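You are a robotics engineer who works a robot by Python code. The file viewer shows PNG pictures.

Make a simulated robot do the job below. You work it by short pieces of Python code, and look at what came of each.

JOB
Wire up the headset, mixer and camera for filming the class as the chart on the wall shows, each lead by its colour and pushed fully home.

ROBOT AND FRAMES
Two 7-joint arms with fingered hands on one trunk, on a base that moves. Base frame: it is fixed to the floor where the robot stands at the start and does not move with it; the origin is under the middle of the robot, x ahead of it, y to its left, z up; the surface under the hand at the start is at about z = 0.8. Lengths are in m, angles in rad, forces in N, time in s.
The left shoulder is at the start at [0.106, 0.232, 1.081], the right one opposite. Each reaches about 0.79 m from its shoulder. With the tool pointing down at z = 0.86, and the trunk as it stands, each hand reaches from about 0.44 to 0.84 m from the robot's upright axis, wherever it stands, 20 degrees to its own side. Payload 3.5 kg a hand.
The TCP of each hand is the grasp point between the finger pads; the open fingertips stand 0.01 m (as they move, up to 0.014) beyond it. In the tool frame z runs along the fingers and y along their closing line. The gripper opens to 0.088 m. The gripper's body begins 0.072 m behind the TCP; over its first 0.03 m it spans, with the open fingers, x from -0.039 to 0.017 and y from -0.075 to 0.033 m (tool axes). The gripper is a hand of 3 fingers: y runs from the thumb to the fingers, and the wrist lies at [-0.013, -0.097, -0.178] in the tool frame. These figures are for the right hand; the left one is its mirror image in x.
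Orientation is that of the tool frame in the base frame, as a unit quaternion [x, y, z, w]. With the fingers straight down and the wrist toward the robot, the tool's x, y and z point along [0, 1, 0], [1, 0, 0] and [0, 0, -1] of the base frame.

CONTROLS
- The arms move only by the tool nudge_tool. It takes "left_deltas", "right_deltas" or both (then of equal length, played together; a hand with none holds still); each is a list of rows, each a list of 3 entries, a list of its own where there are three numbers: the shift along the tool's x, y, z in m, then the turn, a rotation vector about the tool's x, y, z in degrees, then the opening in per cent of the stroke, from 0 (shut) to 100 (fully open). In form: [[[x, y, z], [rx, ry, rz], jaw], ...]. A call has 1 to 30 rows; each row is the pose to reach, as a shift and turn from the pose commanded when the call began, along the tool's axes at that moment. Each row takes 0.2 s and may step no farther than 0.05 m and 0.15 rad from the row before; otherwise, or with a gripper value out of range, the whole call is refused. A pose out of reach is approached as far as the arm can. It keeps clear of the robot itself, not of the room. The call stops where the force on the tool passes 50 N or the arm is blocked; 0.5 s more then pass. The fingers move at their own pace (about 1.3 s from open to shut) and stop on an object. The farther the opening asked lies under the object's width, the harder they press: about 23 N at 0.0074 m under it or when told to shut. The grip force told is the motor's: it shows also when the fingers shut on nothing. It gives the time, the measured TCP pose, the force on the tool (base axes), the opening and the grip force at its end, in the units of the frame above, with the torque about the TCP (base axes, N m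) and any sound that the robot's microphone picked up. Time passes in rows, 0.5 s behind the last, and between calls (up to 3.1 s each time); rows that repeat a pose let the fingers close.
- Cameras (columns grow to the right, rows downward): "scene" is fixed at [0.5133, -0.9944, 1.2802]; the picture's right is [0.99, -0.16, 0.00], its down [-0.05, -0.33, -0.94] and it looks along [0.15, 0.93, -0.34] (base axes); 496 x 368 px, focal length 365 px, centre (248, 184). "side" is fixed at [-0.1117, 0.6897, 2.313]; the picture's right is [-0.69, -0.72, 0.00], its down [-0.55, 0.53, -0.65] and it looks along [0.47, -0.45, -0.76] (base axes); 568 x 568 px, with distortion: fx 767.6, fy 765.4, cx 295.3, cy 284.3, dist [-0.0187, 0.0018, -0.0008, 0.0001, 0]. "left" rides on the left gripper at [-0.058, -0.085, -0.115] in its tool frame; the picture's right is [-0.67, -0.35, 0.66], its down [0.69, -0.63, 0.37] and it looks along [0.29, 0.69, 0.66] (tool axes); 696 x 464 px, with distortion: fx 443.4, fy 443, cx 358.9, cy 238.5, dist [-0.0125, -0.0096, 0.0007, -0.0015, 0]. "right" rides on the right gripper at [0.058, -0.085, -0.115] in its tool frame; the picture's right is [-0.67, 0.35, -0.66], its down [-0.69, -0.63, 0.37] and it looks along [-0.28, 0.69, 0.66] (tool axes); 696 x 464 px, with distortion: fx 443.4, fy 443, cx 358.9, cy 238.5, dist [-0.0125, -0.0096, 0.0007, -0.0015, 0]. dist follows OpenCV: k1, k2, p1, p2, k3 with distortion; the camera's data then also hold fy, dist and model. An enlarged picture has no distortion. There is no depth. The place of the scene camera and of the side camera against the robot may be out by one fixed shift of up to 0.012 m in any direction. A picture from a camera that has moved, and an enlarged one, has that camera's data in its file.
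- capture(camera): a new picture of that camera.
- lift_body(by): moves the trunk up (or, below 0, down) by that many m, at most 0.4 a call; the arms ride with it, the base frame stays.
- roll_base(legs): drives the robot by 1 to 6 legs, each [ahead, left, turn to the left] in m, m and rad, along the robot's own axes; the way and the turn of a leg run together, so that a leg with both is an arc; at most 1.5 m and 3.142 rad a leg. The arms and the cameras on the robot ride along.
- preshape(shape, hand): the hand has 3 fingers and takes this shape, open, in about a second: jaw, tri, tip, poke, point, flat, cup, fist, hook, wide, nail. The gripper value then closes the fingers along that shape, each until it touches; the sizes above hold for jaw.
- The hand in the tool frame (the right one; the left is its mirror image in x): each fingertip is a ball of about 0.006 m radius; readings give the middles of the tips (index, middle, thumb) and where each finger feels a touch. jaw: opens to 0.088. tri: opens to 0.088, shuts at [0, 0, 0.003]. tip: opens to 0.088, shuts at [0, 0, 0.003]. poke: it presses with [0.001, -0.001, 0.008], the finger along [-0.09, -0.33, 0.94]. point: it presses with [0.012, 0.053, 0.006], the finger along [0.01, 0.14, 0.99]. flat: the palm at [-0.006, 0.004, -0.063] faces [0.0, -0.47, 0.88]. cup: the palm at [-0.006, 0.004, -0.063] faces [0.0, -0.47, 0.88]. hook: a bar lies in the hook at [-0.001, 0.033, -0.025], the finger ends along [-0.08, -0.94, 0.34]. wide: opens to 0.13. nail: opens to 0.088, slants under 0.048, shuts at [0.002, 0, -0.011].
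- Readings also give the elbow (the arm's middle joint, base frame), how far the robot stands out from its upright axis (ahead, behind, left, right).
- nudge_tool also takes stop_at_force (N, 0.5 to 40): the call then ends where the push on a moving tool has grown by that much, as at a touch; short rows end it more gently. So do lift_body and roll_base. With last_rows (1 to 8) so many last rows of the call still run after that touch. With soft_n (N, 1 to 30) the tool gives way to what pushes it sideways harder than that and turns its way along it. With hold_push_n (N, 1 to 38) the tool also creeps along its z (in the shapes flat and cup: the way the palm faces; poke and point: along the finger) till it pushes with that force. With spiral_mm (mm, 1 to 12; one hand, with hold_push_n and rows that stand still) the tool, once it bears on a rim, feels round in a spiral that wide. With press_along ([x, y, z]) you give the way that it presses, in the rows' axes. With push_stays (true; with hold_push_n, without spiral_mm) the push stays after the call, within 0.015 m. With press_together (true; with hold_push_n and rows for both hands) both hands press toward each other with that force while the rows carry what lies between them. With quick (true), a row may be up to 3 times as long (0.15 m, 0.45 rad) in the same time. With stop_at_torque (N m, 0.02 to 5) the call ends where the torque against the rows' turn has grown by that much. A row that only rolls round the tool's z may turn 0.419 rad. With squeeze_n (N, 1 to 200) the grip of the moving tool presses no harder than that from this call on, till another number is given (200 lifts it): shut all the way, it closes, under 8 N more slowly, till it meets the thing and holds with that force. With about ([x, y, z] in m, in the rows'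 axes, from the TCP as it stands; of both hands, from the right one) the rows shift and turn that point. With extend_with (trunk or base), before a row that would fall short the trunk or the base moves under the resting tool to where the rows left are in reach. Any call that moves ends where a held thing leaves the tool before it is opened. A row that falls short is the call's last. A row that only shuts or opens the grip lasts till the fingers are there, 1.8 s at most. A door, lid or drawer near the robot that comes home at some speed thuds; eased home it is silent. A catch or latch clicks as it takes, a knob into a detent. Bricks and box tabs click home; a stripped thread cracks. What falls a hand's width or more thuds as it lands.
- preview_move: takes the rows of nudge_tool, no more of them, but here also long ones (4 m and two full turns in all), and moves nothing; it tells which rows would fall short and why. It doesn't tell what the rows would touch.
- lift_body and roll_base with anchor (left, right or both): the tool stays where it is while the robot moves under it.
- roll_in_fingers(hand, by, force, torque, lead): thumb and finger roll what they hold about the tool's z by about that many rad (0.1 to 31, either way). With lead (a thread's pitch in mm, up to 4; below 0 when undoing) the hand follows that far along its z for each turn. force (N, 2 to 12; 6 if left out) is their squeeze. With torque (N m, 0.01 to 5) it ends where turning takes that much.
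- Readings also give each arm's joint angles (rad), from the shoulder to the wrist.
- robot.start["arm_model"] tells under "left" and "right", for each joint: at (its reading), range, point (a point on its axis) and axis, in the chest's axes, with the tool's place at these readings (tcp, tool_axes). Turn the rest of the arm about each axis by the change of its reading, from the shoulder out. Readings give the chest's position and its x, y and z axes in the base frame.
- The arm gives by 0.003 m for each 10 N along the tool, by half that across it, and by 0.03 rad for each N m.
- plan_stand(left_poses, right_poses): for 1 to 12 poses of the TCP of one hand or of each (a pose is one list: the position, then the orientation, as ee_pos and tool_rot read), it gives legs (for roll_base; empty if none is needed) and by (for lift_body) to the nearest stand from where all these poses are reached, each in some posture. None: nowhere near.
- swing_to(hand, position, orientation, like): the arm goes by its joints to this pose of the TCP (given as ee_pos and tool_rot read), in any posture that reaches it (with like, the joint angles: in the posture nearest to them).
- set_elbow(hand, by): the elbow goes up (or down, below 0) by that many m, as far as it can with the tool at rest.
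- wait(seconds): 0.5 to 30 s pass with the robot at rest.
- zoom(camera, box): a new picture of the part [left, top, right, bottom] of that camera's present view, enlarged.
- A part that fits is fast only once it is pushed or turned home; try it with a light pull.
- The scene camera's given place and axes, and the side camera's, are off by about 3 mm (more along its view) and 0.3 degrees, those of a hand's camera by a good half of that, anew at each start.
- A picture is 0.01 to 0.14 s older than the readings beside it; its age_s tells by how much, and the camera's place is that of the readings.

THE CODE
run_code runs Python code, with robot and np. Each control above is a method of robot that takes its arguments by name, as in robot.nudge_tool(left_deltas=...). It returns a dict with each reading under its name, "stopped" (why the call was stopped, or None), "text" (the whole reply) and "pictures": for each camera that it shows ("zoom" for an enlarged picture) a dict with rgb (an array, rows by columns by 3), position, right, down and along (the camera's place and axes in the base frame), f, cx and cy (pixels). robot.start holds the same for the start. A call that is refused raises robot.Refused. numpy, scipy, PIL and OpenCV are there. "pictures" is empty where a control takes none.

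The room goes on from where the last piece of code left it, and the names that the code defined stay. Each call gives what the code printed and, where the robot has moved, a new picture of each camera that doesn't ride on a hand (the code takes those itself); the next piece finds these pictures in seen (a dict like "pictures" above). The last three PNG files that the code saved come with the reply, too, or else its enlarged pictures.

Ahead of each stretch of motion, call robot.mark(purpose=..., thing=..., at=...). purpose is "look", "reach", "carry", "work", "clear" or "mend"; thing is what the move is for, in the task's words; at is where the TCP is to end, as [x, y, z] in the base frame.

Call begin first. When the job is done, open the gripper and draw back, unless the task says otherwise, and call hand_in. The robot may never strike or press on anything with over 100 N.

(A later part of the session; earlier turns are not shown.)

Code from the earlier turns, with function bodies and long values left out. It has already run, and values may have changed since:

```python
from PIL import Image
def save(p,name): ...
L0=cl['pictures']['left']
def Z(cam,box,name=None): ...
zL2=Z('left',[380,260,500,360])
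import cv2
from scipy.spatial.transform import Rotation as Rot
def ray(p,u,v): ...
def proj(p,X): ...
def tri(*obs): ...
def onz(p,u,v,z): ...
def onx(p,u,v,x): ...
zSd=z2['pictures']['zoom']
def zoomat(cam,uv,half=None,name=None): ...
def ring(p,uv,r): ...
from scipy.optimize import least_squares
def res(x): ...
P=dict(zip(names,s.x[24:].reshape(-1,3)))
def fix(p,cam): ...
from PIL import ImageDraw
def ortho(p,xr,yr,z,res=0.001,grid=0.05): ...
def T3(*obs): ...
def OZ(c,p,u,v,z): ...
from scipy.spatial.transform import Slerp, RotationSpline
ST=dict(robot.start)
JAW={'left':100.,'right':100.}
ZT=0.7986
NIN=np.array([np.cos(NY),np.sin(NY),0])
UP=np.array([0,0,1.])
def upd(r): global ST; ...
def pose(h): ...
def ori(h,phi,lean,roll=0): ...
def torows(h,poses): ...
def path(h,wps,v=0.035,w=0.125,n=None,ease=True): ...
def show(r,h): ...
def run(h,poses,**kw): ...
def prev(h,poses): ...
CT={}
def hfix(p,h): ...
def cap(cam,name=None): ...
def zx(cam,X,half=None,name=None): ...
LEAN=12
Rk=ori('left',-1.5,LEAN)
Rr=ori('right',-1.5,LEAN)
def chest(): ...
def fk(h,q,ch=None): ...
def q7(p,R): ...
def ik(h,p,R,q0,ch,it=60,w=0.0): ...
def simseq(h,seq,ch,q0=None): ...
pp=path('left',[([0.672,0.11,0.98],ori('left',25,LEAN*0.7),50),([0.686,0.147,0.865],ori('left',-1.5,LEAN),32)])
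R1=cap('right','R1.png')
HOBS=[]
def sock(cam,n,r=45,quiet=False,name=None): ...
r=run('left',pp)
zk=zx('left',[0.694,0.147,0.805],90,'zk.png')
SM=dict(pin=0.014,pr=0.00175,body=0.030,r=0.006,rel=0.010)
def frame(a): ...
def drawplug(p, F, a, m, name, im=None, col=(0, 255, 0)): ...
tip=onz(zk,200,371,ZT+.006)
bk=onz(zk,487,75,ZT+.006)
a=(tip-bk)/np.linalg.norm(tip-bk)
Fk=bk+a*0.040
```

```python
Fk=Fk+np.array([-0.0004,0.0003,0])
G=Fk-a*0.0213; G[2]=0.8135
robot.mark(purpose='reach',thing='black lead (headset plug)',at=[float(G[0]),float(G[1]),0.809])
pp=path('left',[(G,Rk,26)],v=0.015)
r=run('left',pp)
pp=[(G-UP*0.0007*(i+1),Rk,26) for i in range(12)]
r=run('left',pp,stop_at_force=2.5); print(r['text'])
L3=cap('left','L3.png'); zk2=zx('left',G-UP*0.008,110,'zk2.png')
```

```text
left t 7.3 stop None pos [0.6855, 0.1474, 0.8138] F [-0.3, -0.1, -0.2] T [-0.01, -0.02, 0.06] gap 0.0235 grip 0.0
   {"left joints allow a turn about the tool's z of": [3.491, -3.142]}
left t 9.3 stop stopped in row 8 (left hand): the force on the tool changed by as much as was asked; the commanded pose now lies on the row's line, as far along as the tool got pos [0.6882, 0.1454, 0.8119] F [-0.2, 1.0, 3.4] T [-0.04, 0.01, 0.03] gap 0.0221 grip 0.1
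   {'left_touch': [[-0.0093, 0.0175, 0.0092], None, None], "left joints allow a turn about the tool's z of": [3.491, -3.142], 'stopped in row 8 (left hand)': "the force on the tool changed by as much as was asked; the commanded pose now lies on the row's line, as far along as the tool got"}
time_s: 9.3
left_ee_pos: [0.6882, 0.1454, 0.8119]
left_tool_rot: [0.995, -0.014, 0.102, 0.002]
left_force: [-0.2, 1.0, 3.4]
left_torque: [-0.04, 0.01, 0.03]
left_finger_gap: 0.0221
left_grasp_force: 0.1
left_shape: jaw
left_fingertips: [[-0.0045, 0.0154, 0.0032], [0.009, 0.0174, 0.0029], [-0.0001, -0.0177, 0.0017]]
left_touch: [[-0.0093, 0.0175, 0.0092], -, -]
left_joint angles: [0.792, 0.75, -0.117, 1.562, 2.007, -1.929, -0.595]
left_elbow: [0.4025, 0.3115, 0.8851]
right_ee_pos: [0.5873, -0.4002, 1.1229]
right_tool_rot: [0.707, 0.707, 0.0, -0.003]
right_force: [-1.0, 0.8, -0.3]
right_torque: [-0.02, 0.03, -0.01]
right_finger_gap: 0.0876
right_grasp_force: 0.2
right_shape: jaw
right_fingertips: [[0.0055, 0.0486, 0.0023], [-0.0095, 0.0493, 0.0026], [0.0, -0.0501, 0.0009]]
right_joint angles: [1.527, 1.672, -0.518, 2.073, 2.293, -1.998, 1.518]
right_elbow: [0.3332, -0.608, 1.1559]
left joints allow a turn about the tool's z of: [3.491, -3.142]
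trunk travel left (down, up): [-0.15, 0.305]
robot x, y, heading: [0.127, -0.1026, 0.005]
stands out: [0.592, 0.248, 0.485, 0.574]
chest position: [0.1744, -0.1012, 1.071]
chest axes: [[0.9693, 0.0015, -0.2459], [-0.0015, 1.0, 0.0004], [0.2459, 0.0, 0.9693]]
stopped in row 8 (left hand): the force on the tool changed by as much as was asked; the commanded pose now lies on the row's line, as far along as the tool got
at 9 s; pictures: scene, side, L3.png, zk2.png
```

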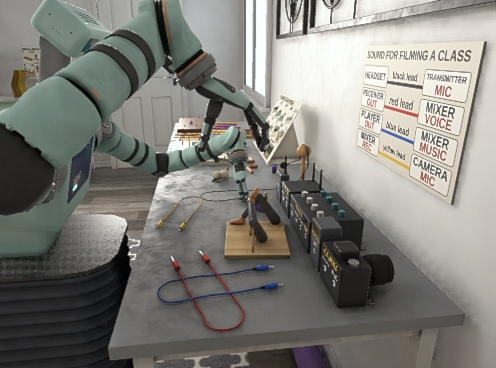

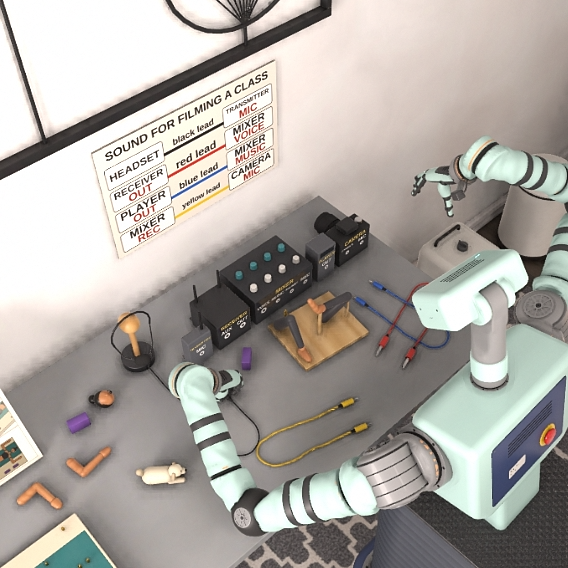

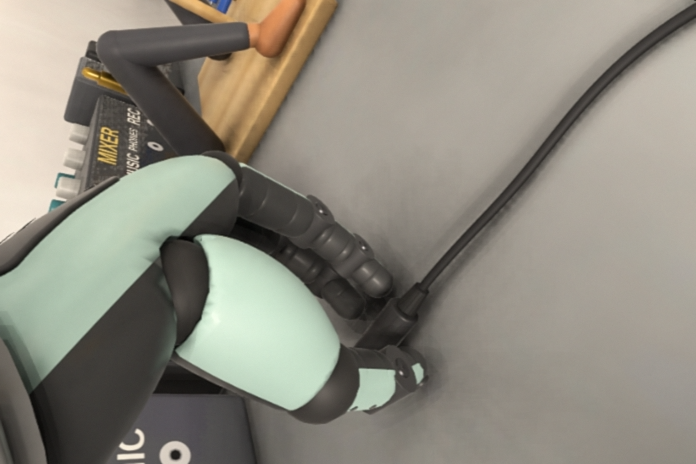

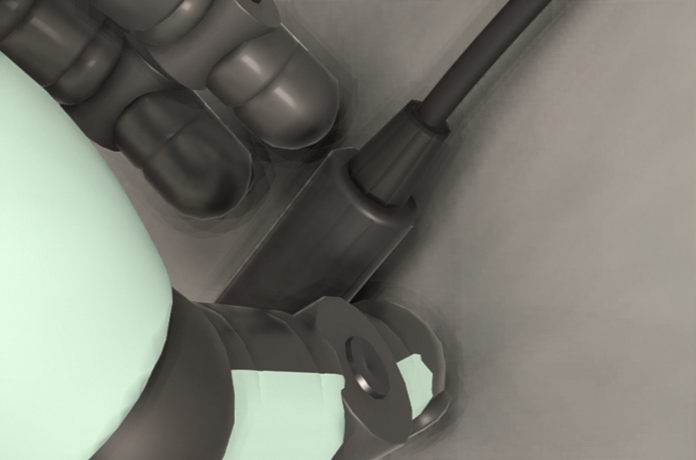

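```python
def tips(h):
    p,R=pose(h); return p+R.apply(np.array(ST[h+'_fingertips']))
def drawtips(p,h,im,r=0.006):
    d=ImageDraw.Draw(im)
    for t in tips(h):
        v=t-p['position'];v/=np.linalg.norm(v);e1=np.cross(v,UP);e1/=np.linalg.norm(e1);e2=np.cross(v,e1);th=np.linspace(0,2*np.pi,40)
        d.line([tuple(q) for q in proj(p,t+r*(np.outer(np.cos(th),e1)+np.outer(np.sin(th),e2)))],fill=(255,0,0))
    return im
print(tri((zk2,429,118),(zk,487,75),(fix(zL2,'left'),380,300)), tri((zk2,429,118),(zk,487,75)))
im=drawplug(zk2,Fk,a,SM,None); drawtips(zk2,'left',im).save('fit.png')
print(tips('left'),Fk)
zs=zx('scene',[0.69,0.147,0.82],None,'zs.png')
zr=cap('right'); print(proj(zr,np.array([0.69,0.147,0.81])))
```

```text
(array([0.6691, 0.1472, 0.8063]), array([1.2206, 0.2561, 1.015 ])) (array([0.6672, 0.1506, 0.8115]), array([0.4158, 0.4158]))
[[0.684  0.1301 0.8079]
 [0.6971 0.1277 0.8109]
 [0.6889 0.1631 0.8102]] [0.7091 0.1458 0.8046]
[-250.5769  -93.298 ]
at 9 s; pictures: fit.png, zs.png
```

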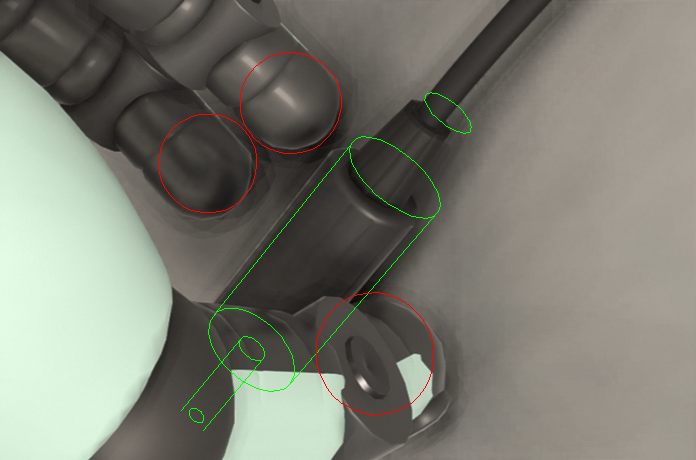

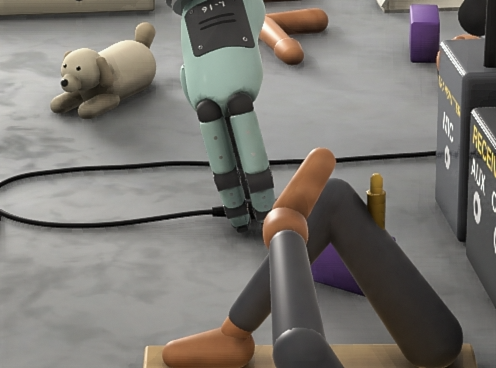

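```python
p0,R0_=pose('left')
bk=onz(zk2,429,118,0.8069); print('relief end',bk,'TCP behind front',((bk+a*0.04)-p0)@a,'side',(bk-p0)@np.cross(UP,a))
LEAN=7; Rk=ori('left',-1.5,LEAN)
c_t=np.array([-0.0093,0.0,0.0092]); cw=p0+R0_.apply(c_t)
p1=cw-Rk.apply(c_t); 
front=bk+a*0.04
p1=p1+a*((front-p1)@a-0.0213)+np.cross(UP,a)*((bk-p1)@np.cross(UP,a))+UP*0.0002
print(p0,p1)
robot.mark(purpose='reach',thing='black lead (headset plug)',at=[float(x) for x in p1])
pp=path('left',[(p1,Rk,20)],n=2,ease=False)+[(p1,Rk,0)]
r=run('left',pp,squeeze_n=18); print(r['left_fingertips'])
zk3=zx('left',p1-UP*0.003,110,'zk3.png')
```

```text
relief end [0.6701 0.1471 0.8069] TCP behind front 0.02187055708098187 side 0.0012037732813178106
[0.6882 0.1454 0.8119] [0.6888 0.1466 0.8115]
left t 10.8 stop None pos [0.6885, 0.1475, 0.8124] F [-0.6, -0.4, 2.2] T [-0.02, 0.01, -0.03] gap 0.012 grip 17.8
   {'left_touch': [[-0.0039, 0.007, 0.0043], [0.0101, 0.0082, 0.0037], [0.0001, -0.0037, 0.0035]], "left joints allow a turn about the tool's z of": [3.491, -3.491]}
[[-0.0034, 0.0106, 0.003], [0.009, 0.0105, 0.0022], [0.0001, -0.0076, 0.0012]]
at 11 s; pictures: scene, side, zk3.png
```

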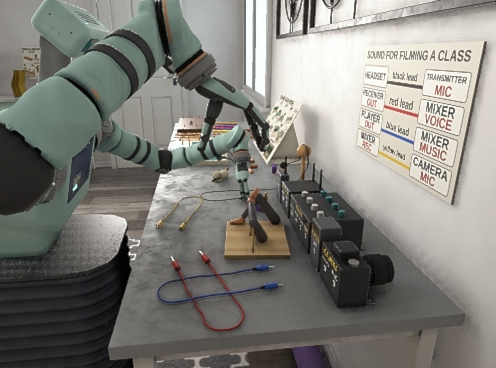

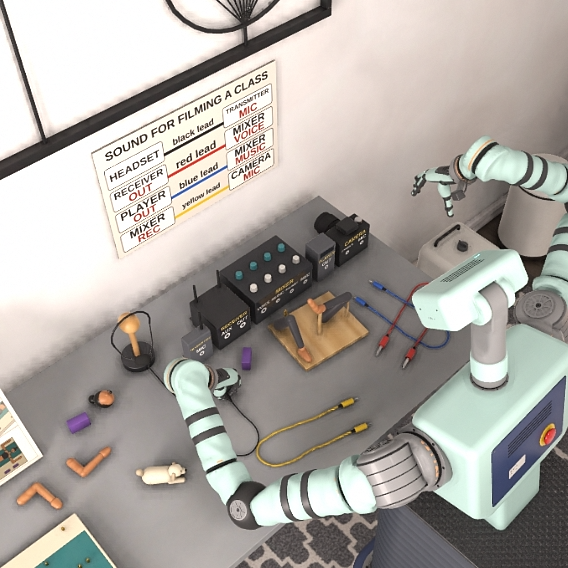

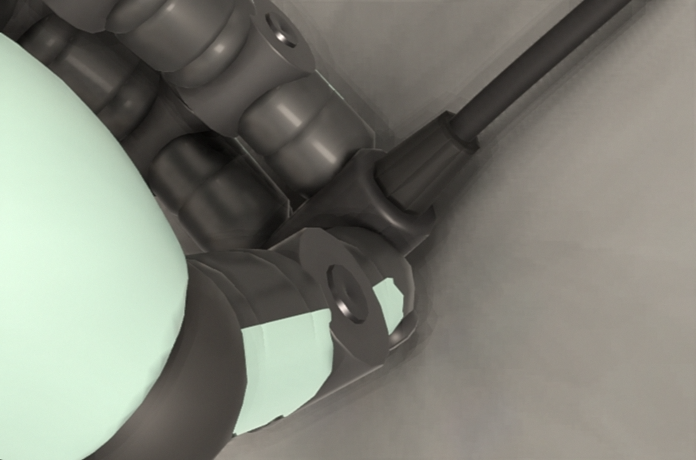

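```python
P['txmic']=np.array([0.8004,0.1248,0.8395])
pre=P['txmic']-NIN*(0.0213+0.013+0.016)+UP*0.0055+np.array([0,0.0015,0])
robot.mark(purpose='carry',thing='black lead to transmitter MIC',at=[float(x) for x in pre])
p0,R0_=pose('left')
pp=path('left',[(p0+[0.003,-0.001,0.016],Rk,0),(p0*0.4+pre*0.6+[0,0,0.012],Rk,0),(pre,Rk,0)],v=0.012)
r=run('left',pp); print(r['left_fingertips'],r['left_elbow'])
L4=cap('left','L4.png')
zk4=zx('left',pre-UP*0.005-NIN*0.008,90,'zk4.png')
zs4=zx('scene',pre+NIN*0.02,None,'zs4.png')
```

```text
left t 12.0 stop stopped in row 4 (left hand): the held thing left the tool; the commanded pose is now the measured one pos [0.6951, 0.1464, 0.8287] F [0.0, 0.0, 0.2] T [-0.03, 0.01, 0.01] gap 0.0 grip 11.8
   {"left joints allow a turn about the tool's z of": [3.491, -3.665], 'stopped in row 4 (left hand)': 'the held thing left the tool; the commanded pose is now the measured one'}
[[-0.0061, 0.0041, 0.0047], [0.0084, 0.0053, 0.0041], [0.0005, -0.0043, 0.0025]] [0.4203, 0.3113, 0.9087]
at 12 s; pictures: scene, side, L4.png, zk4.png, zs4.png
```

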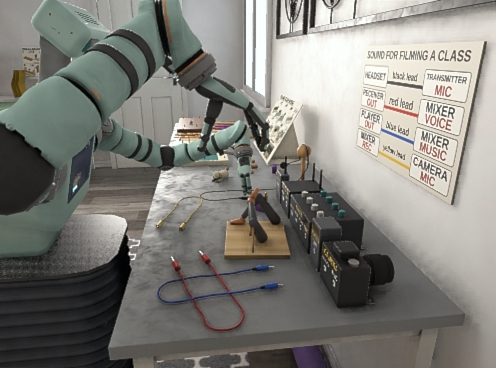

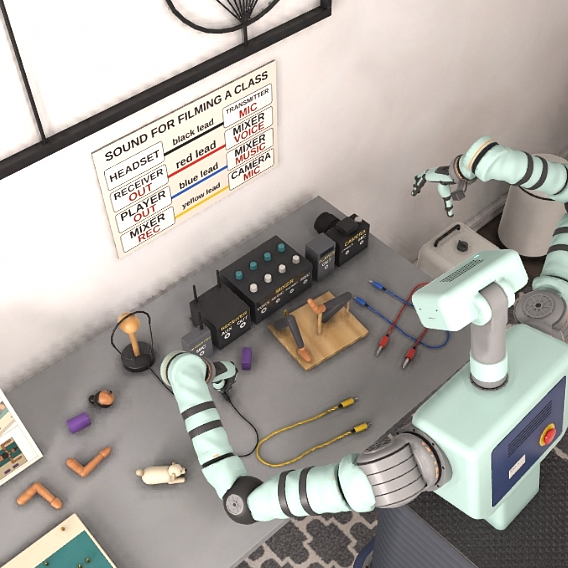

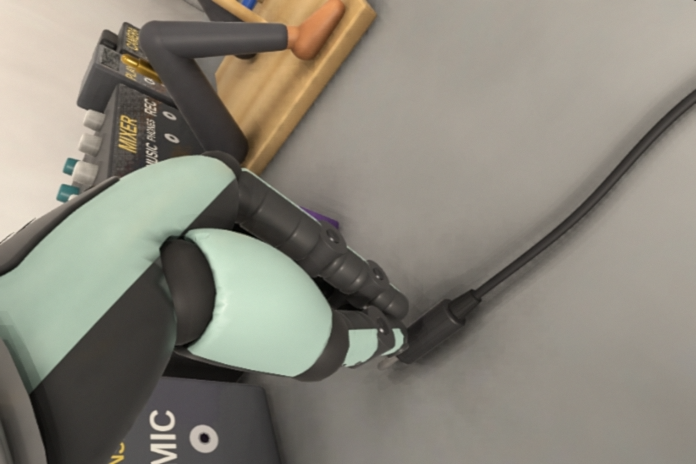

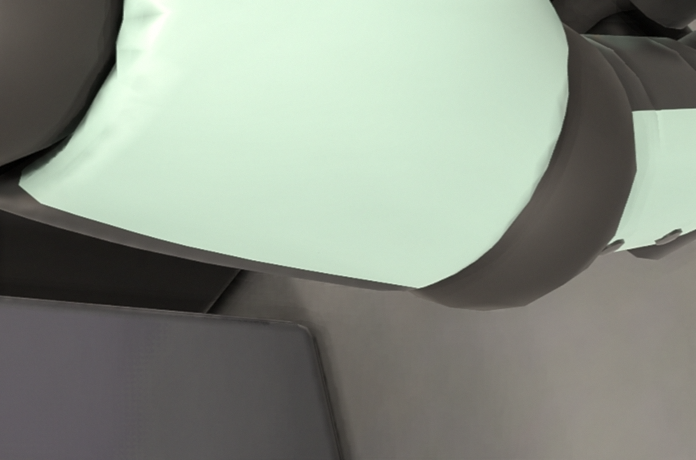

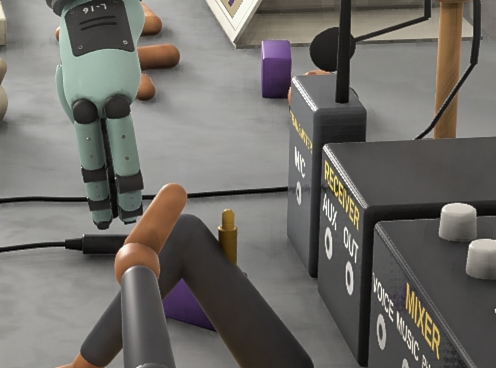

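```python
robot.mark(purpose='mend',thing='black lead (headset plug)',at=[0.69,0.147,0.80])
r=upd(robot.preshape(shape='nail',hand='left')); JAW['left']=100; print(r['left_fingertips'],r['left_finger_gap'],r['left_ee_pos'])
zk5=zx('left',[0.692,0.147,0.806],100,'zk5.png')
L5=cap('left','L5.png')
```

```text
[[-0.0015, 0.044, 0.0042], [0.0071, -0.0035, -0.0377], [-0.0003, -0.0434, 0.0035]] 0.0788 [0.6953, 0.1462, 0.8284]
at 13 s; pictures: scene, side, zk5.png, L5.png
```

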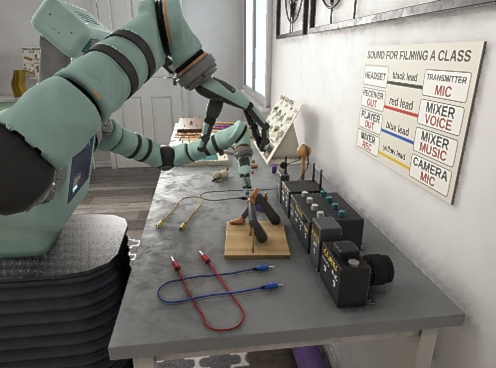

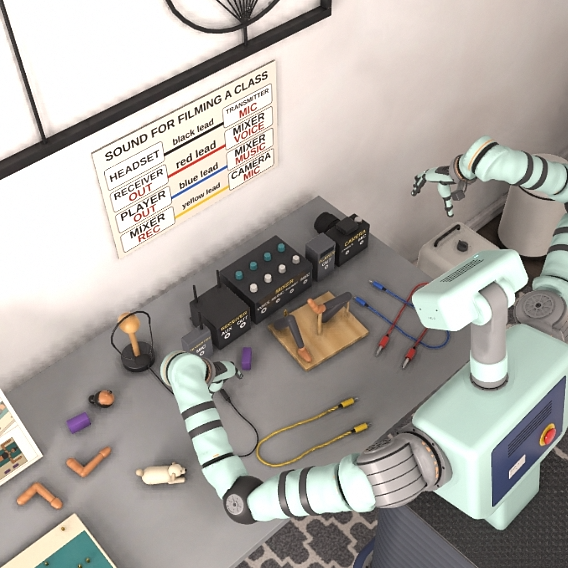

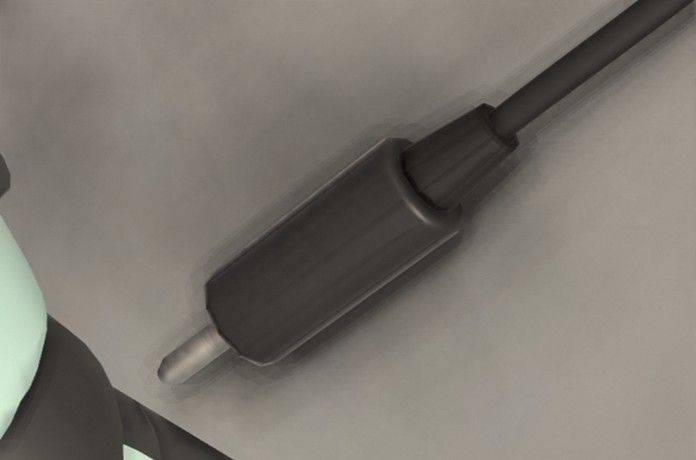

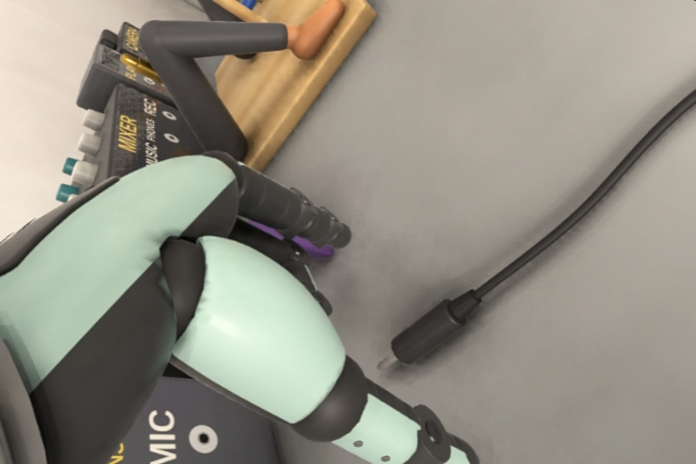

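```python
def facemap(p,yr,zr,res=0.0005):
    ys=np.arange(yr[1],yr[0],-res); zs_=np.arange(zr[1],zr[0],-res); ZZ,YY=np.meshgrid(zs_,ys,indexing='ij')
    XX=0.7973+0.0255*YY; Pn=np.stack([XX.ravel(),YY.ravel(),ZZ.ravel()],1)
    uv=proj(p,Pn).reshape(ZZ.shape+(2,)).astype(np.float32)
    im=Image.fromarray(cv2.remap(p['rgb'].astype(np.uint8),uv[...,0],uv[...,1],cv2.INTER_CUBIC)); d=ImageDraw.Draw(im,'RGBA')
    for gz in np.arange(0.80,zr[1],0.02):
        r=(zr[1]-gz)/res; d.line([0,r,im.width,r],fill=(0,255,255,70)); d.text((2,r),f'{gz:.2f}',fill=(255,0,255))
    for gy in np.arange(np.ceil(yr[0]/.05)*.05,yr[1],.05):
        r=(yr[1]-gy)/res; d.line([r,0,r,im.height],fill=(0,255,255,70)); d.text((r+1,2),f'{gy:.2f}',fill=(255,0,255))
    return im
a1=facemap(fix(zSd,'side'),(-0.46,0.18),(0.79,0.97)); a2=facemap(fix(L0,'left'),(-0.46,0.18),(0.79,0.97)); a3=facemap(R1,(-0.46,0.18),(0.79,0.97))
im=Image.new('RGB',(a1.width,a1.height*3)); [im.paste(x,(0,i*a1.height)) for i,x in enumerate((a1,a2,a3))]; im.save('faces.png')
ZT=0.8002
tip=onz(zk5,161,376,ZT+.006); bk=onz(zk5,500,125,ZT+.006); a=(tip-bk)/np.linalg.norm(tip-bk)
print(tip,bk,np.linalg.norm(tip-bk),np.degrees(np.arctan2(a[1],a[0])))
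SM.update(body=0.029,pin=0.013)
Fk=bk+a*0.039
drawplug(zk5,Fk,a,SM,'fit.png')
```

```text
[0.7226 0.1424 0.8062] [0.6711 0.1518 0.8062] 0.05233120321445226 -10.361291932342654
at 13 s; pictures: faces.png, fit.png
```

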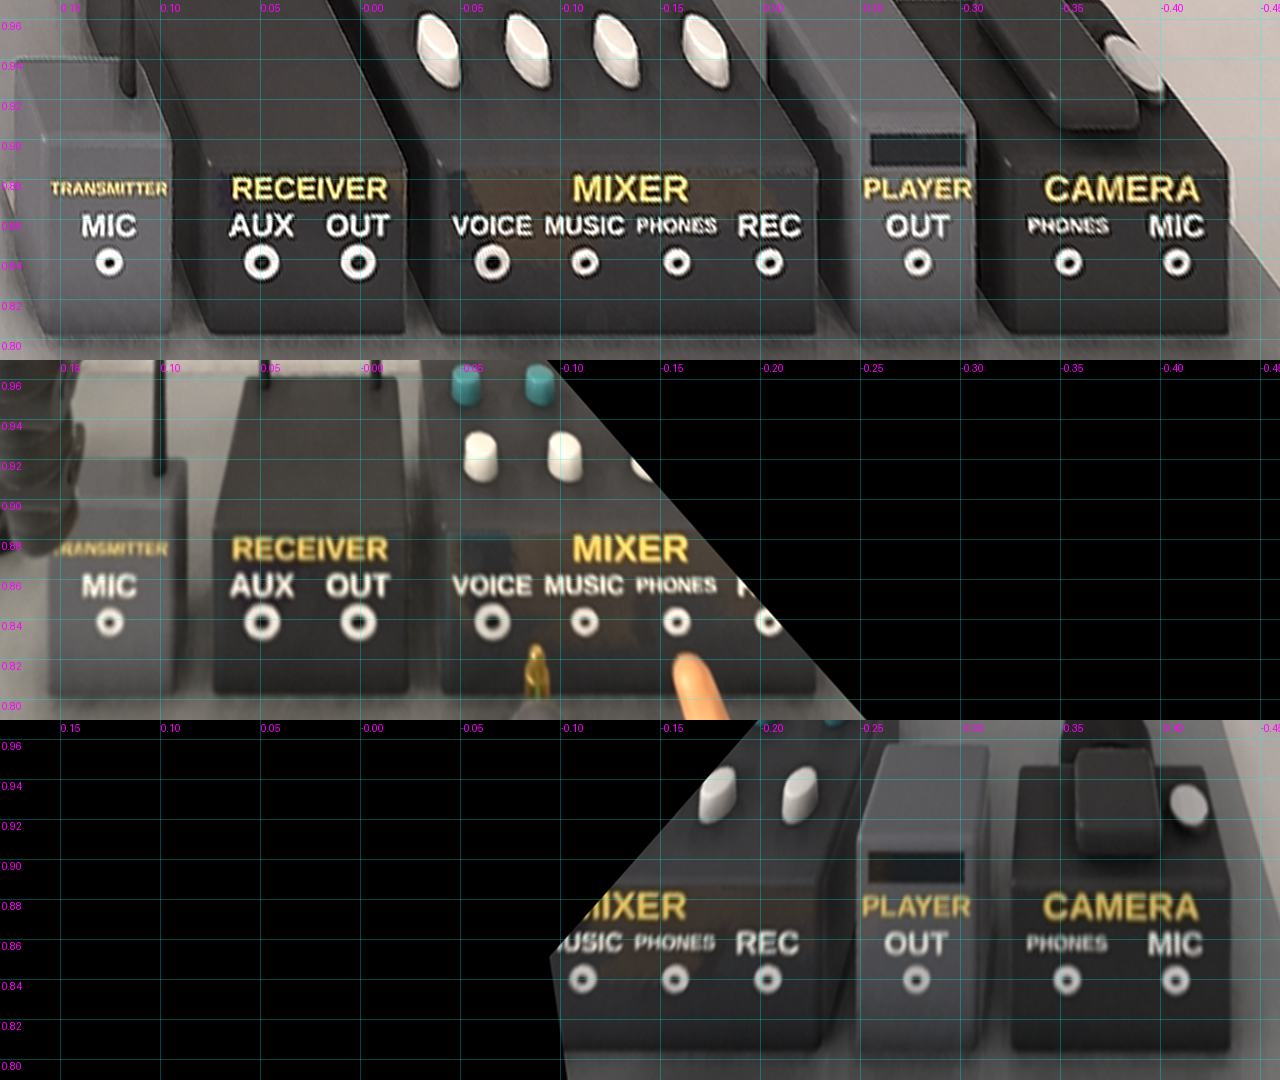

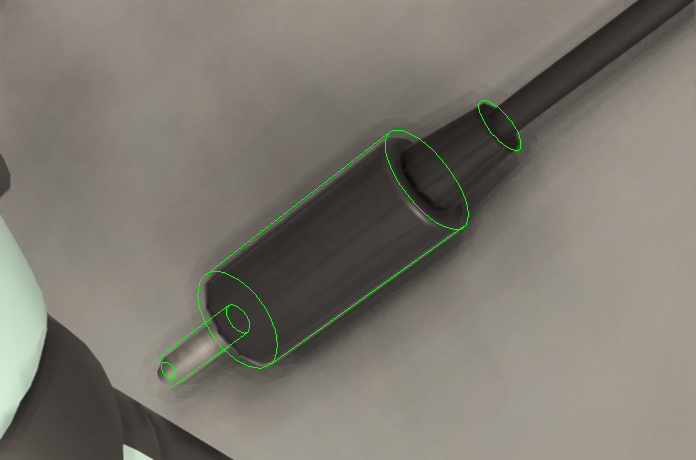

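```python
LEAN=10; phi=np.degrees(np.arctan2(a[1],a[0])); Rg=ori('left',phi,LEAN)
Gp=Fk-a*0.0205
pin_t=np.array([-0.002,0,-0.010])
tgt=Gp-Rg.apply(pin_t); print(tgt)
t1=tgt.copy(); t1[2]=0.818
robot.mark(purpose='mend',thing='black lead (headset plug)',at=[float(x) for x in tgt])
pp=path('left',[(t1+UP*0.006,Rg,45),(t1,Rg,26)],n=5,ease=False)
r=run('left',pp,squeeze_n=5); print(r['left_fingertips'],r['left_elbow']); print(tips('left'),Gp)
zk6=zx('left',Gp+UP*0.008,110)
im=drawplug(zk6,Fk,a,SM,None); drawtips(zk6,'left',im).save('fit.png')
```

```text
[0.6929 0.1478 0.7967]
left t 14.7 stop None pos [0.6936, 0.1475, 0.8185] F [-0.8, -0.6, -0.4] T [-0.02, -0.01, 0.0] gap 0.0368 grip 0.0
   {"left joints allow a turn about the tool's z of": [3.316, -3.665]}
[[-0.0009, 0.0214, -0.0097], [0.0069, -0.0023, -0.0385], [-0.0012, -0.0241, -0.0113]] [0.4238, 0.3084, 0.9063]
[[0.6872 0.1269 0.8279]
 [0.6942 0.1497 0.8576]
 [0.6949 0.1718 0.8294]] [0.6893 0.1485 0.8062]
at 15 s; pictures: scene, side, fit.png
```

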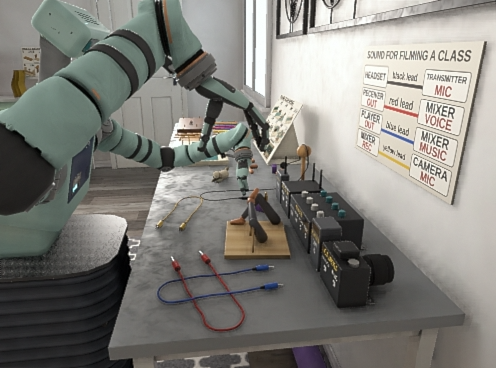

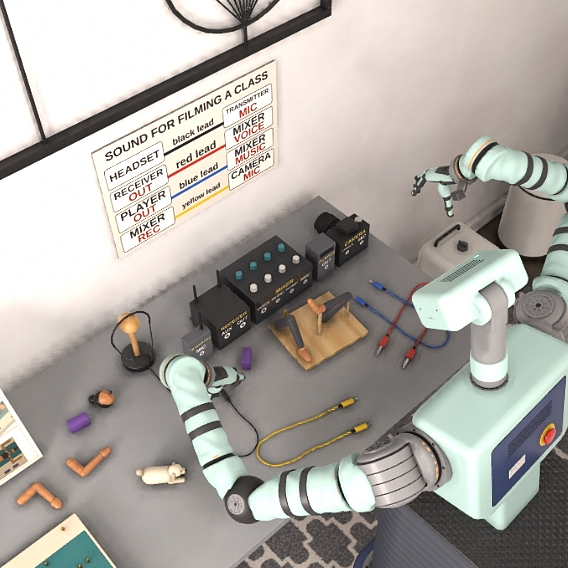

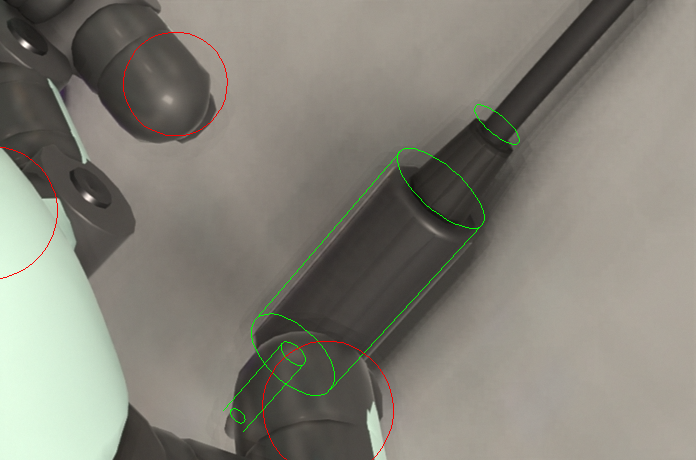

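```python
p0,R0_=pose('left')
bk=onz(zk6,492,134,ZT+.006); Gp=bk+a*(0.039-0.0205); print(Gp)
tgt=Gp-R0_.apply([-0.0012,-0.0008,-0.0105]); t1=tgt.copy(); t1[2]=0.801; print(t1)
r=run('left',path('left',[(t1,R0_,26)],n=4)); print(r['left_fingertips'],r['left_elbow'])
def still(n,j): return [[[0,0,0],[0,0,0],float(j)] for _ in range(n)]
def tvec(h,v): return [float(x) for x in pose(h)[1].inv().apply(v)]
r=upd(robot.nudge_tool(left_deltas=still(4,26),hold_push_n=3,press_along=tvec('left',-UP))); print(r['text'])
zk7=zx('left',Gp,110); im=drawplug(zk7,bk+a*0.039,a,SM,None); drawtips(zk7,'left',im).save('fit.png')
```

```text
[0.6905 0.1486 0.8062]
[0.6933 0.1473 0.801 ]
left t 16.1 stop None pos [0.6927, 0.1489, 0.8008] F [-0.3, 0.4, 0.2] T [-0.02, 0.01, 0.04] gap 0.023 grip 0.0
   {"left joints allow a turn about the tool's z of": [3.142, -3.491]}
[[-0.0018, 0.0174, -0.0113], [0.0069, -0.0023, -0.0385], [-0.0017, -0.018, -0.0123]] [0.4154, 0.3019, 0.8983]
time_s: 17.4
left_ee_pos: [0.6928, 0.1476, 0.7969]
left_tool_rot: [0.992, -0.09, 0.086, 0.008]
left_force: [-0.2, -0.5, -0.4]
left_mean force: [0.07, 0.03, -0.21]
left_torque: [0.0, -0.02, -0.02]
left_finger_gap: 0.023
left_grasp_force: 0.0
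left_shape: nail
left_fingertips: [[-0.0018, 0.0174, -0.0113], [0.0069, -0.0023, -0.0385], [-0.0017, -0.018, -0.0123]]
left_joint angles: [0.859, 0.745, -0.176, 1.414, 2.11, -2.016, -0.728]
left_elbow: [0.418, 0.303, 0.896]
right_ee_pos: [0.5874, -0.4001, 1.1229]
right_tool_rot: [0.707, 0.707, 0.0, -0.002]
right_force: [-0.2, 1.0, 1.2]
right_mean force: [0.19, 0.17, -0.23]
right_torque: [-0.02, 0.0, -0.03]
right_finger_gap: 0.0876
right_grasp_force: 0.0
right_shape: jaw
right_fingertips: [[0.0055, 0.0486, 0.0023], [-0.0095, 0.0493, 0.0026], [0.0, -0.0501, 0.0009]]
right_joint angles: [1.527, 1.672, -0.518, 2.075, 2.293, -2.0, 1.518]
right_elbow: [0.3338, -0.6108, 1.1589]
left joints allow a turn about the tool's z of: [3.142, -3.491]
trunk travel left (down, up): [-0.149, 0.305]
robot x, y, heading: [0.127, -0.1026, 0.005]
stands out: [0.622, 0.248, 0.477, 0.573]
chest position: [0.1748, -0.1011, 1.0709]
chest axes: [[0.9692, 0.0015, -0.2463], [-0.0015, 1.0, 0.0002], [0.2463, 0.0001, 0.9692]]
at 17 s; pictures: scene, side, fit.png
```

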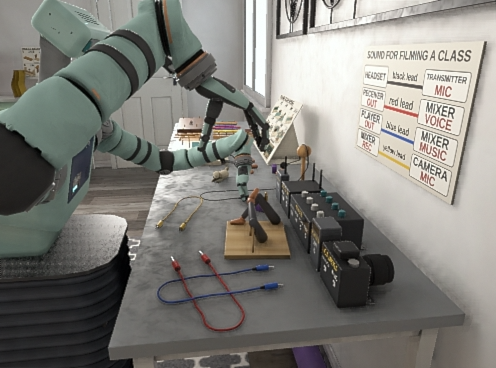

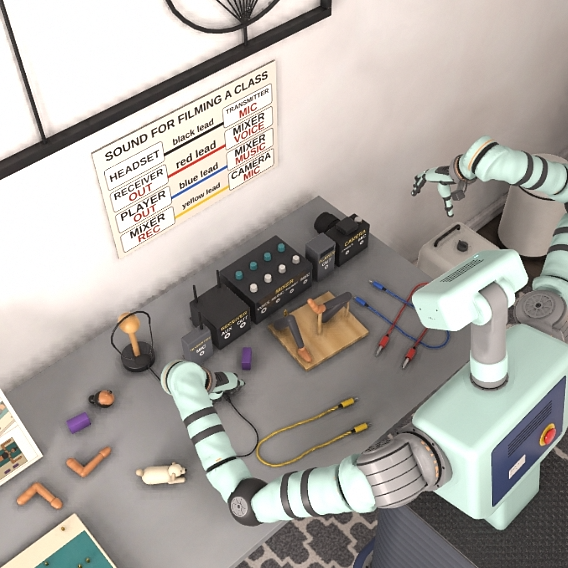

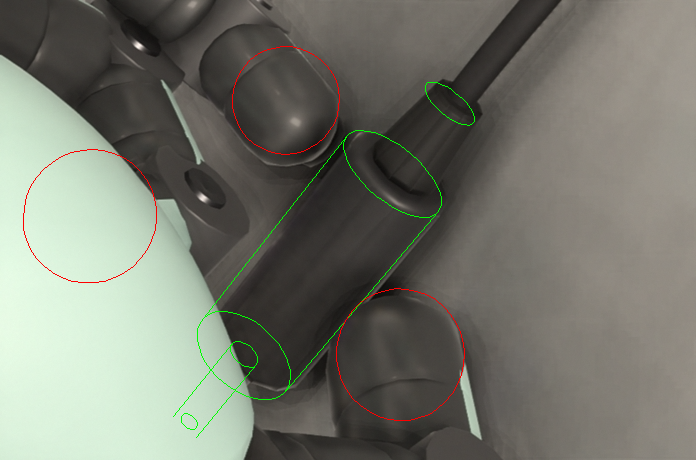

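```python
r=upd(robot.nudge_tool(left_deltas=still(4,26)+still(2,0),hold_push_n=3,squeeze_n=5,press_along=tvec('left',-UP))); JAW['left']=0; show(r,'left'); print(r['left_fingertips'])
zk8=zx('left',Gp,110); im=drawplug(zk8,bk+a*0.039,a,SM,None); drawtips(zk8,'left',im).save('fit.png')
```

```text
left t 19.9 stop None pos [0.6931, 0.1472, 0.7959] F [-0.2, -0.8, 3.6] T [-0.01, 0.07, 0.07] gap 0.009 grip 5.2
   {'left_mean force': [0.24, -0.4, 2.07], 'left_touch': [[-0.004, 0.005, -0.0084], None, [-0.0014, -0.0086, -0.0117]], 'right_mean force': [-0.11, 0.02, 0.21], "left joints allow a turn about the tool's z of": [3.142, -3.491]}
[[-0.0033, 0.0083, -0.0105], [0.0076, -0.0029, -0.0458], [-0.0016, -0.0115, -0.0114]]
at 20 s; pictures: scene, side, fit.png
```

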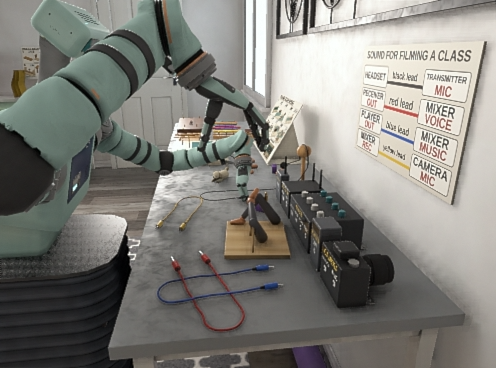

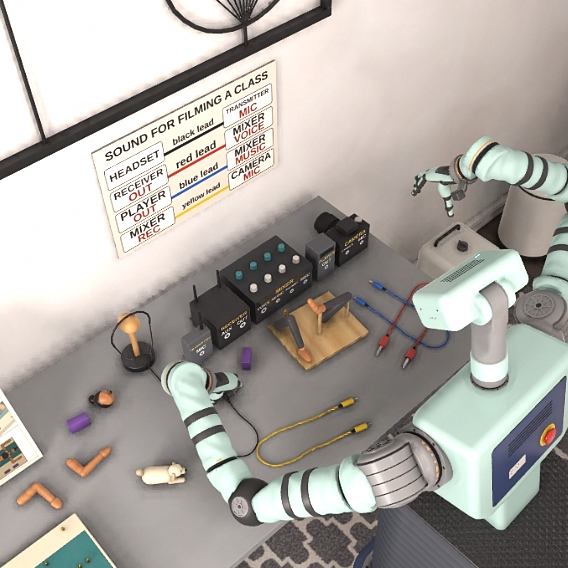

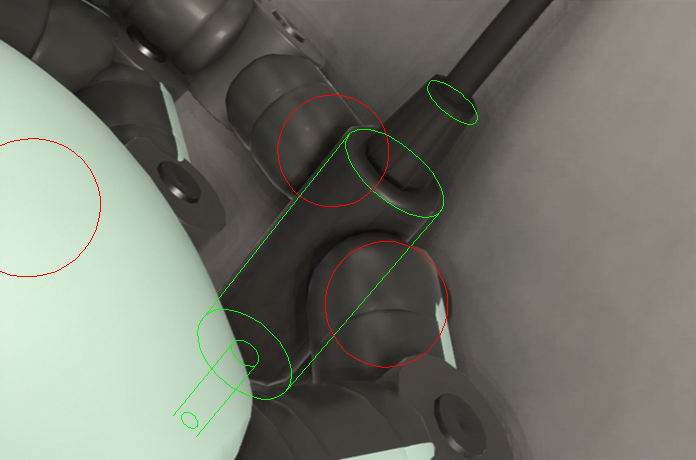

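```python
p0,R0_=pose('left')
Ft=R0_.inv().apply(bk+a*0.039-p0); at=R0_.inv().apply(a); print(Ft,at)
Rk=ori('left',-1.5,LEAN)
pre=P['txmic']-NIN*(0.013+0.018)-Rk.apply(Ft); print(pre)
robot.mark(purpose='carry',thing='black lead to transmitter MIC',at=[float(x) for x in pre])
pp=[(p0+UP*0.004,R0_,0),(p0+UP*0.011,R0_,0)]
rest=[(p0+UP*0.011+(pre-p0-UP*0.011)*np.array([u*u*(3-2*u),u*u*(3-2*u),min(1,1-(1-u)**2)]),Slerp([0,1],Rot.concatenate([R0_,Rk]))(u),0) for u in np.linspace(0,1,8)[1:]]
r=run('left',pp+rest,squeeze_n=12); print(r['left_fingertips'],r['left_elbow'])
L4=cap('left','L4.png')
p1,R1_=pose('left'); Fw=p1+R1_.apply(Ft); aw=R1_.apply(at)
zk4=zx('left',Fw-aw*0.02,110); drawplug(zk4,Fw,aw,SM,'zk4.png')
zs4=zx('scene',Fw+NIN*0.005,None); drawplug(zs4,Fw,aw,SM,'zs4.png')
```

```text
[ 0.0192 -0.0009 -0.0071] [ 0.9851 -0.0002  0.1721]
[0.7517 0.1251 0.8292]
left t 22.2 stop None pos [0.7521, 0.1256, 0.8275] F [-1.2, 0.4, -0.9] T [0.02, 0.01, 0.0] gap 0.0061 grip 5.8
   {'left_touch': [[-0.003, 0.0038, -0.0102], None, [-0.0034, -0.0066, -0.0106]], "left joints allow a turn about the tool's z of": [3.316, -3.84]}
[[-0.0031, 0.0081, -0.0101], [0.0072, -0.0018, -0.0499], [-0.0016, -0.0115, -0.0114]] [0.4603, 0.2704, 0.9266]
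at 22 s; pictures: scene, side, L4.png, zk4.png, zs4.png
```

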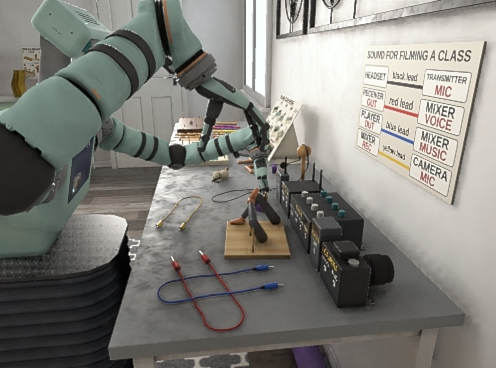

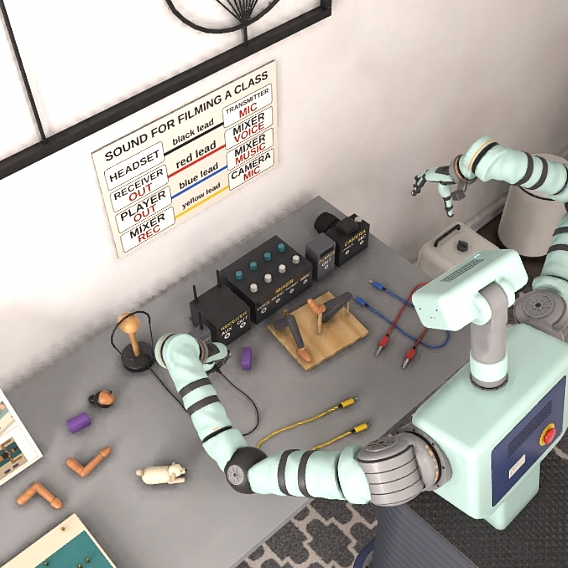

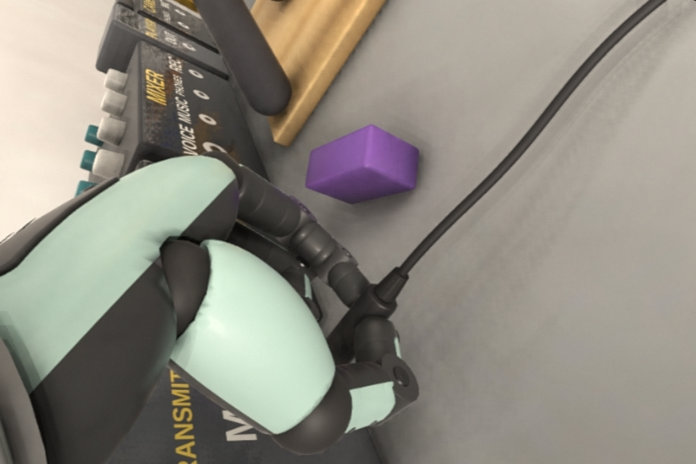

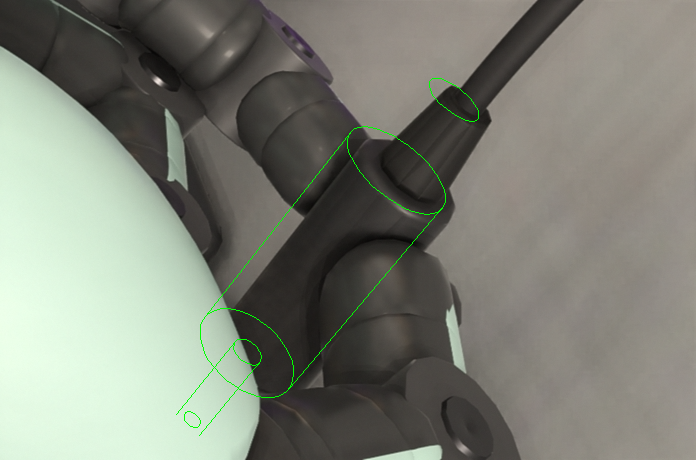

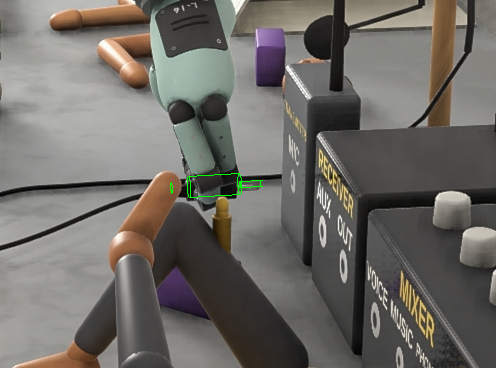

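```python
def crop(p,c,hw,hh,k,name):
    u,v=c; x0,y0=int(u-hw),int(v-hh)
    im=Image.fromarray(p['rgb'].astype(np.uint8)).crop((x0,y0,x0+2*hw,y0+2*hh)).resize((2*hw*k,2*hh*k),Image.BICUBIC)
    im.save(name)
    q=dict(p); q['f']=p['f']*k; q['cx']=(p['cx']-x0+0.5)*k-0.5; q['cy']=(p['cy']-y0+0.5)*k-0.5; q['rgb']=np.array(im)
    if 'fy' in q: q['fy']=p['fy']*k
    return q
cs4=crop(zs4,proj(zs4,Fw+NIN*0.003),80,50,6,'cs4.png')
zd4=zx('side',Fw,None,'zd4.png')
print(proj(cs4,P['txmic']),proj(cs4,Fw+aw*0.013),proj(cs4,Fw-aw*0.039))
```

```text
[777.5298 275.7112] [592.1546 297.779 ] [ 47.5221 325.8823]
at 22 s; pictures: cs4.png, zd4.png
```

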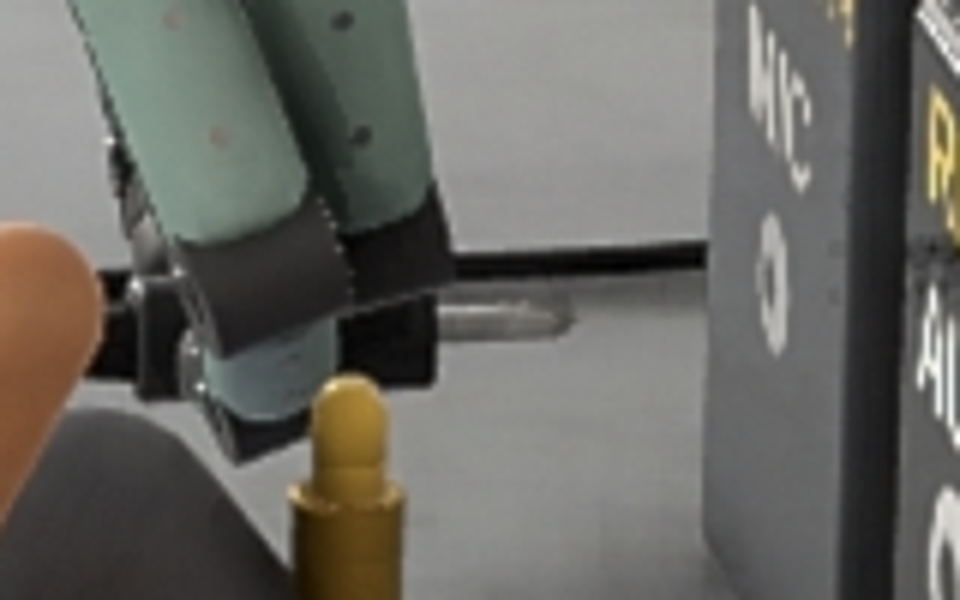

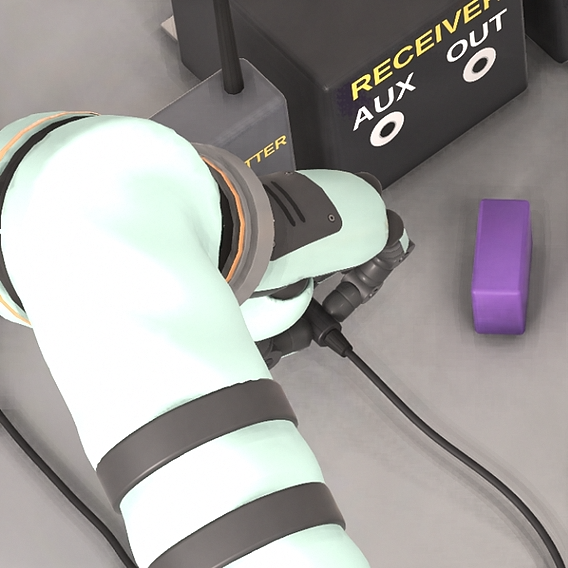

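```python
def shiftto(p,X,uv):
    q=dict(p); d=np.array(uv)-proj(p,X); q['cx']=p['cx']+d[0]; q['cy']=p['cy']+d[1]; return q
def axisdir(yaw,pit): return np.array([np.cos(yaw)*np.cos(pit),np.sin(yaw)*np.cos(pit),np.sin(pit)])
def fitplug(F0,a0,pts=(),sil=(),prior=(0.003,0.15)):
    # pts: (pic,u,v,s,sigma) axis points s ahead of the front face; sil: (pic,u,v,r,sigma) outline points
    y0,p0_=np.arctan2(a0[1],a0[0]),np.arcsin(a0[2])
    def rs(x):
        F=x[:3]; a_=axisdir(x[3],x[4]); r=[]
        for p,u,v,s_,sg in pts:
            o,d=ray(p,u,v); r+=list(np.cross(F+a_*s_-o,d)/sg)
        for p,u,v,rad,sg in sil:
            o,d=ray(p,u,v); n=np.cross(a_,d); n/=np.linalg.norm(n); r.append((abs((F-o)@n)-rad)/sg)
        r+=list((F-a_*0.02-(F0-a0*0.02))/prior[0])+[(x[3]-y0)/prior[1],(x[4]-p0_)/prior[1]]
        return np.array(r)
    s_=least_squares(rs,np.r_[F0,y0,p0_],x_scale=[.001]*3+[.02]*2); x=s_.x
    print('F',x[:3],'yaw',round(np.degrees(x[3]),1),'pitch',round(np.degrees(x[4]),1),'res',s_.fun.round(1))
    return x[:3],axisdir(x[3],x[4])
c4=shiftto(cs4,P['txmic'],(772,285))
Ff,af=fitplug(Fw,aw,[(c4,577,319,0.013,.0003),(c4,437,324,0,.0003),(c4,146,341,-0.029,.0004),(zk4,468,103,-0.039,.0003)],[(zk4,359,144,.006,.0002),(zk4,229,303,.006,.0002),(zk4,452,220,.006,.0002),(zk4,320,368,.006,.0003)])
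drawplug(zk4,Ff,af,SM,'zk4.png'); drawplug(c4,Ff,af,SM,'c4.png'); drawplug(zd4,Ff,af,SM,'zd4.png')
print('tip-socket',(Ff+af*0.013-P['txmic'])*1000, 'in tool',R1_.inv().apply(Ff-p1),R1_.inv().apply(af))
```

```text
F [0.769  0.1266 0.8368] yaw -2.2 pitch 0.3 res [-0.2  0.2  0.3  0.3  0.5  1.5 -0.6 -0.6 -1.8 -0.6 -0.6  0.2 -0.2  0.3  0.6 -0.2 -0.2  0.2 -0.4 -0.1 -0. ]
tip-socket [-18.4256   1.2607  -2.683 ] in tool [ 0.0182 -0.0014 -0.0061] [0.985  0.0118 0.1722]
at 22 s; pictures: zk4.png, c4.png, zd4.png
```

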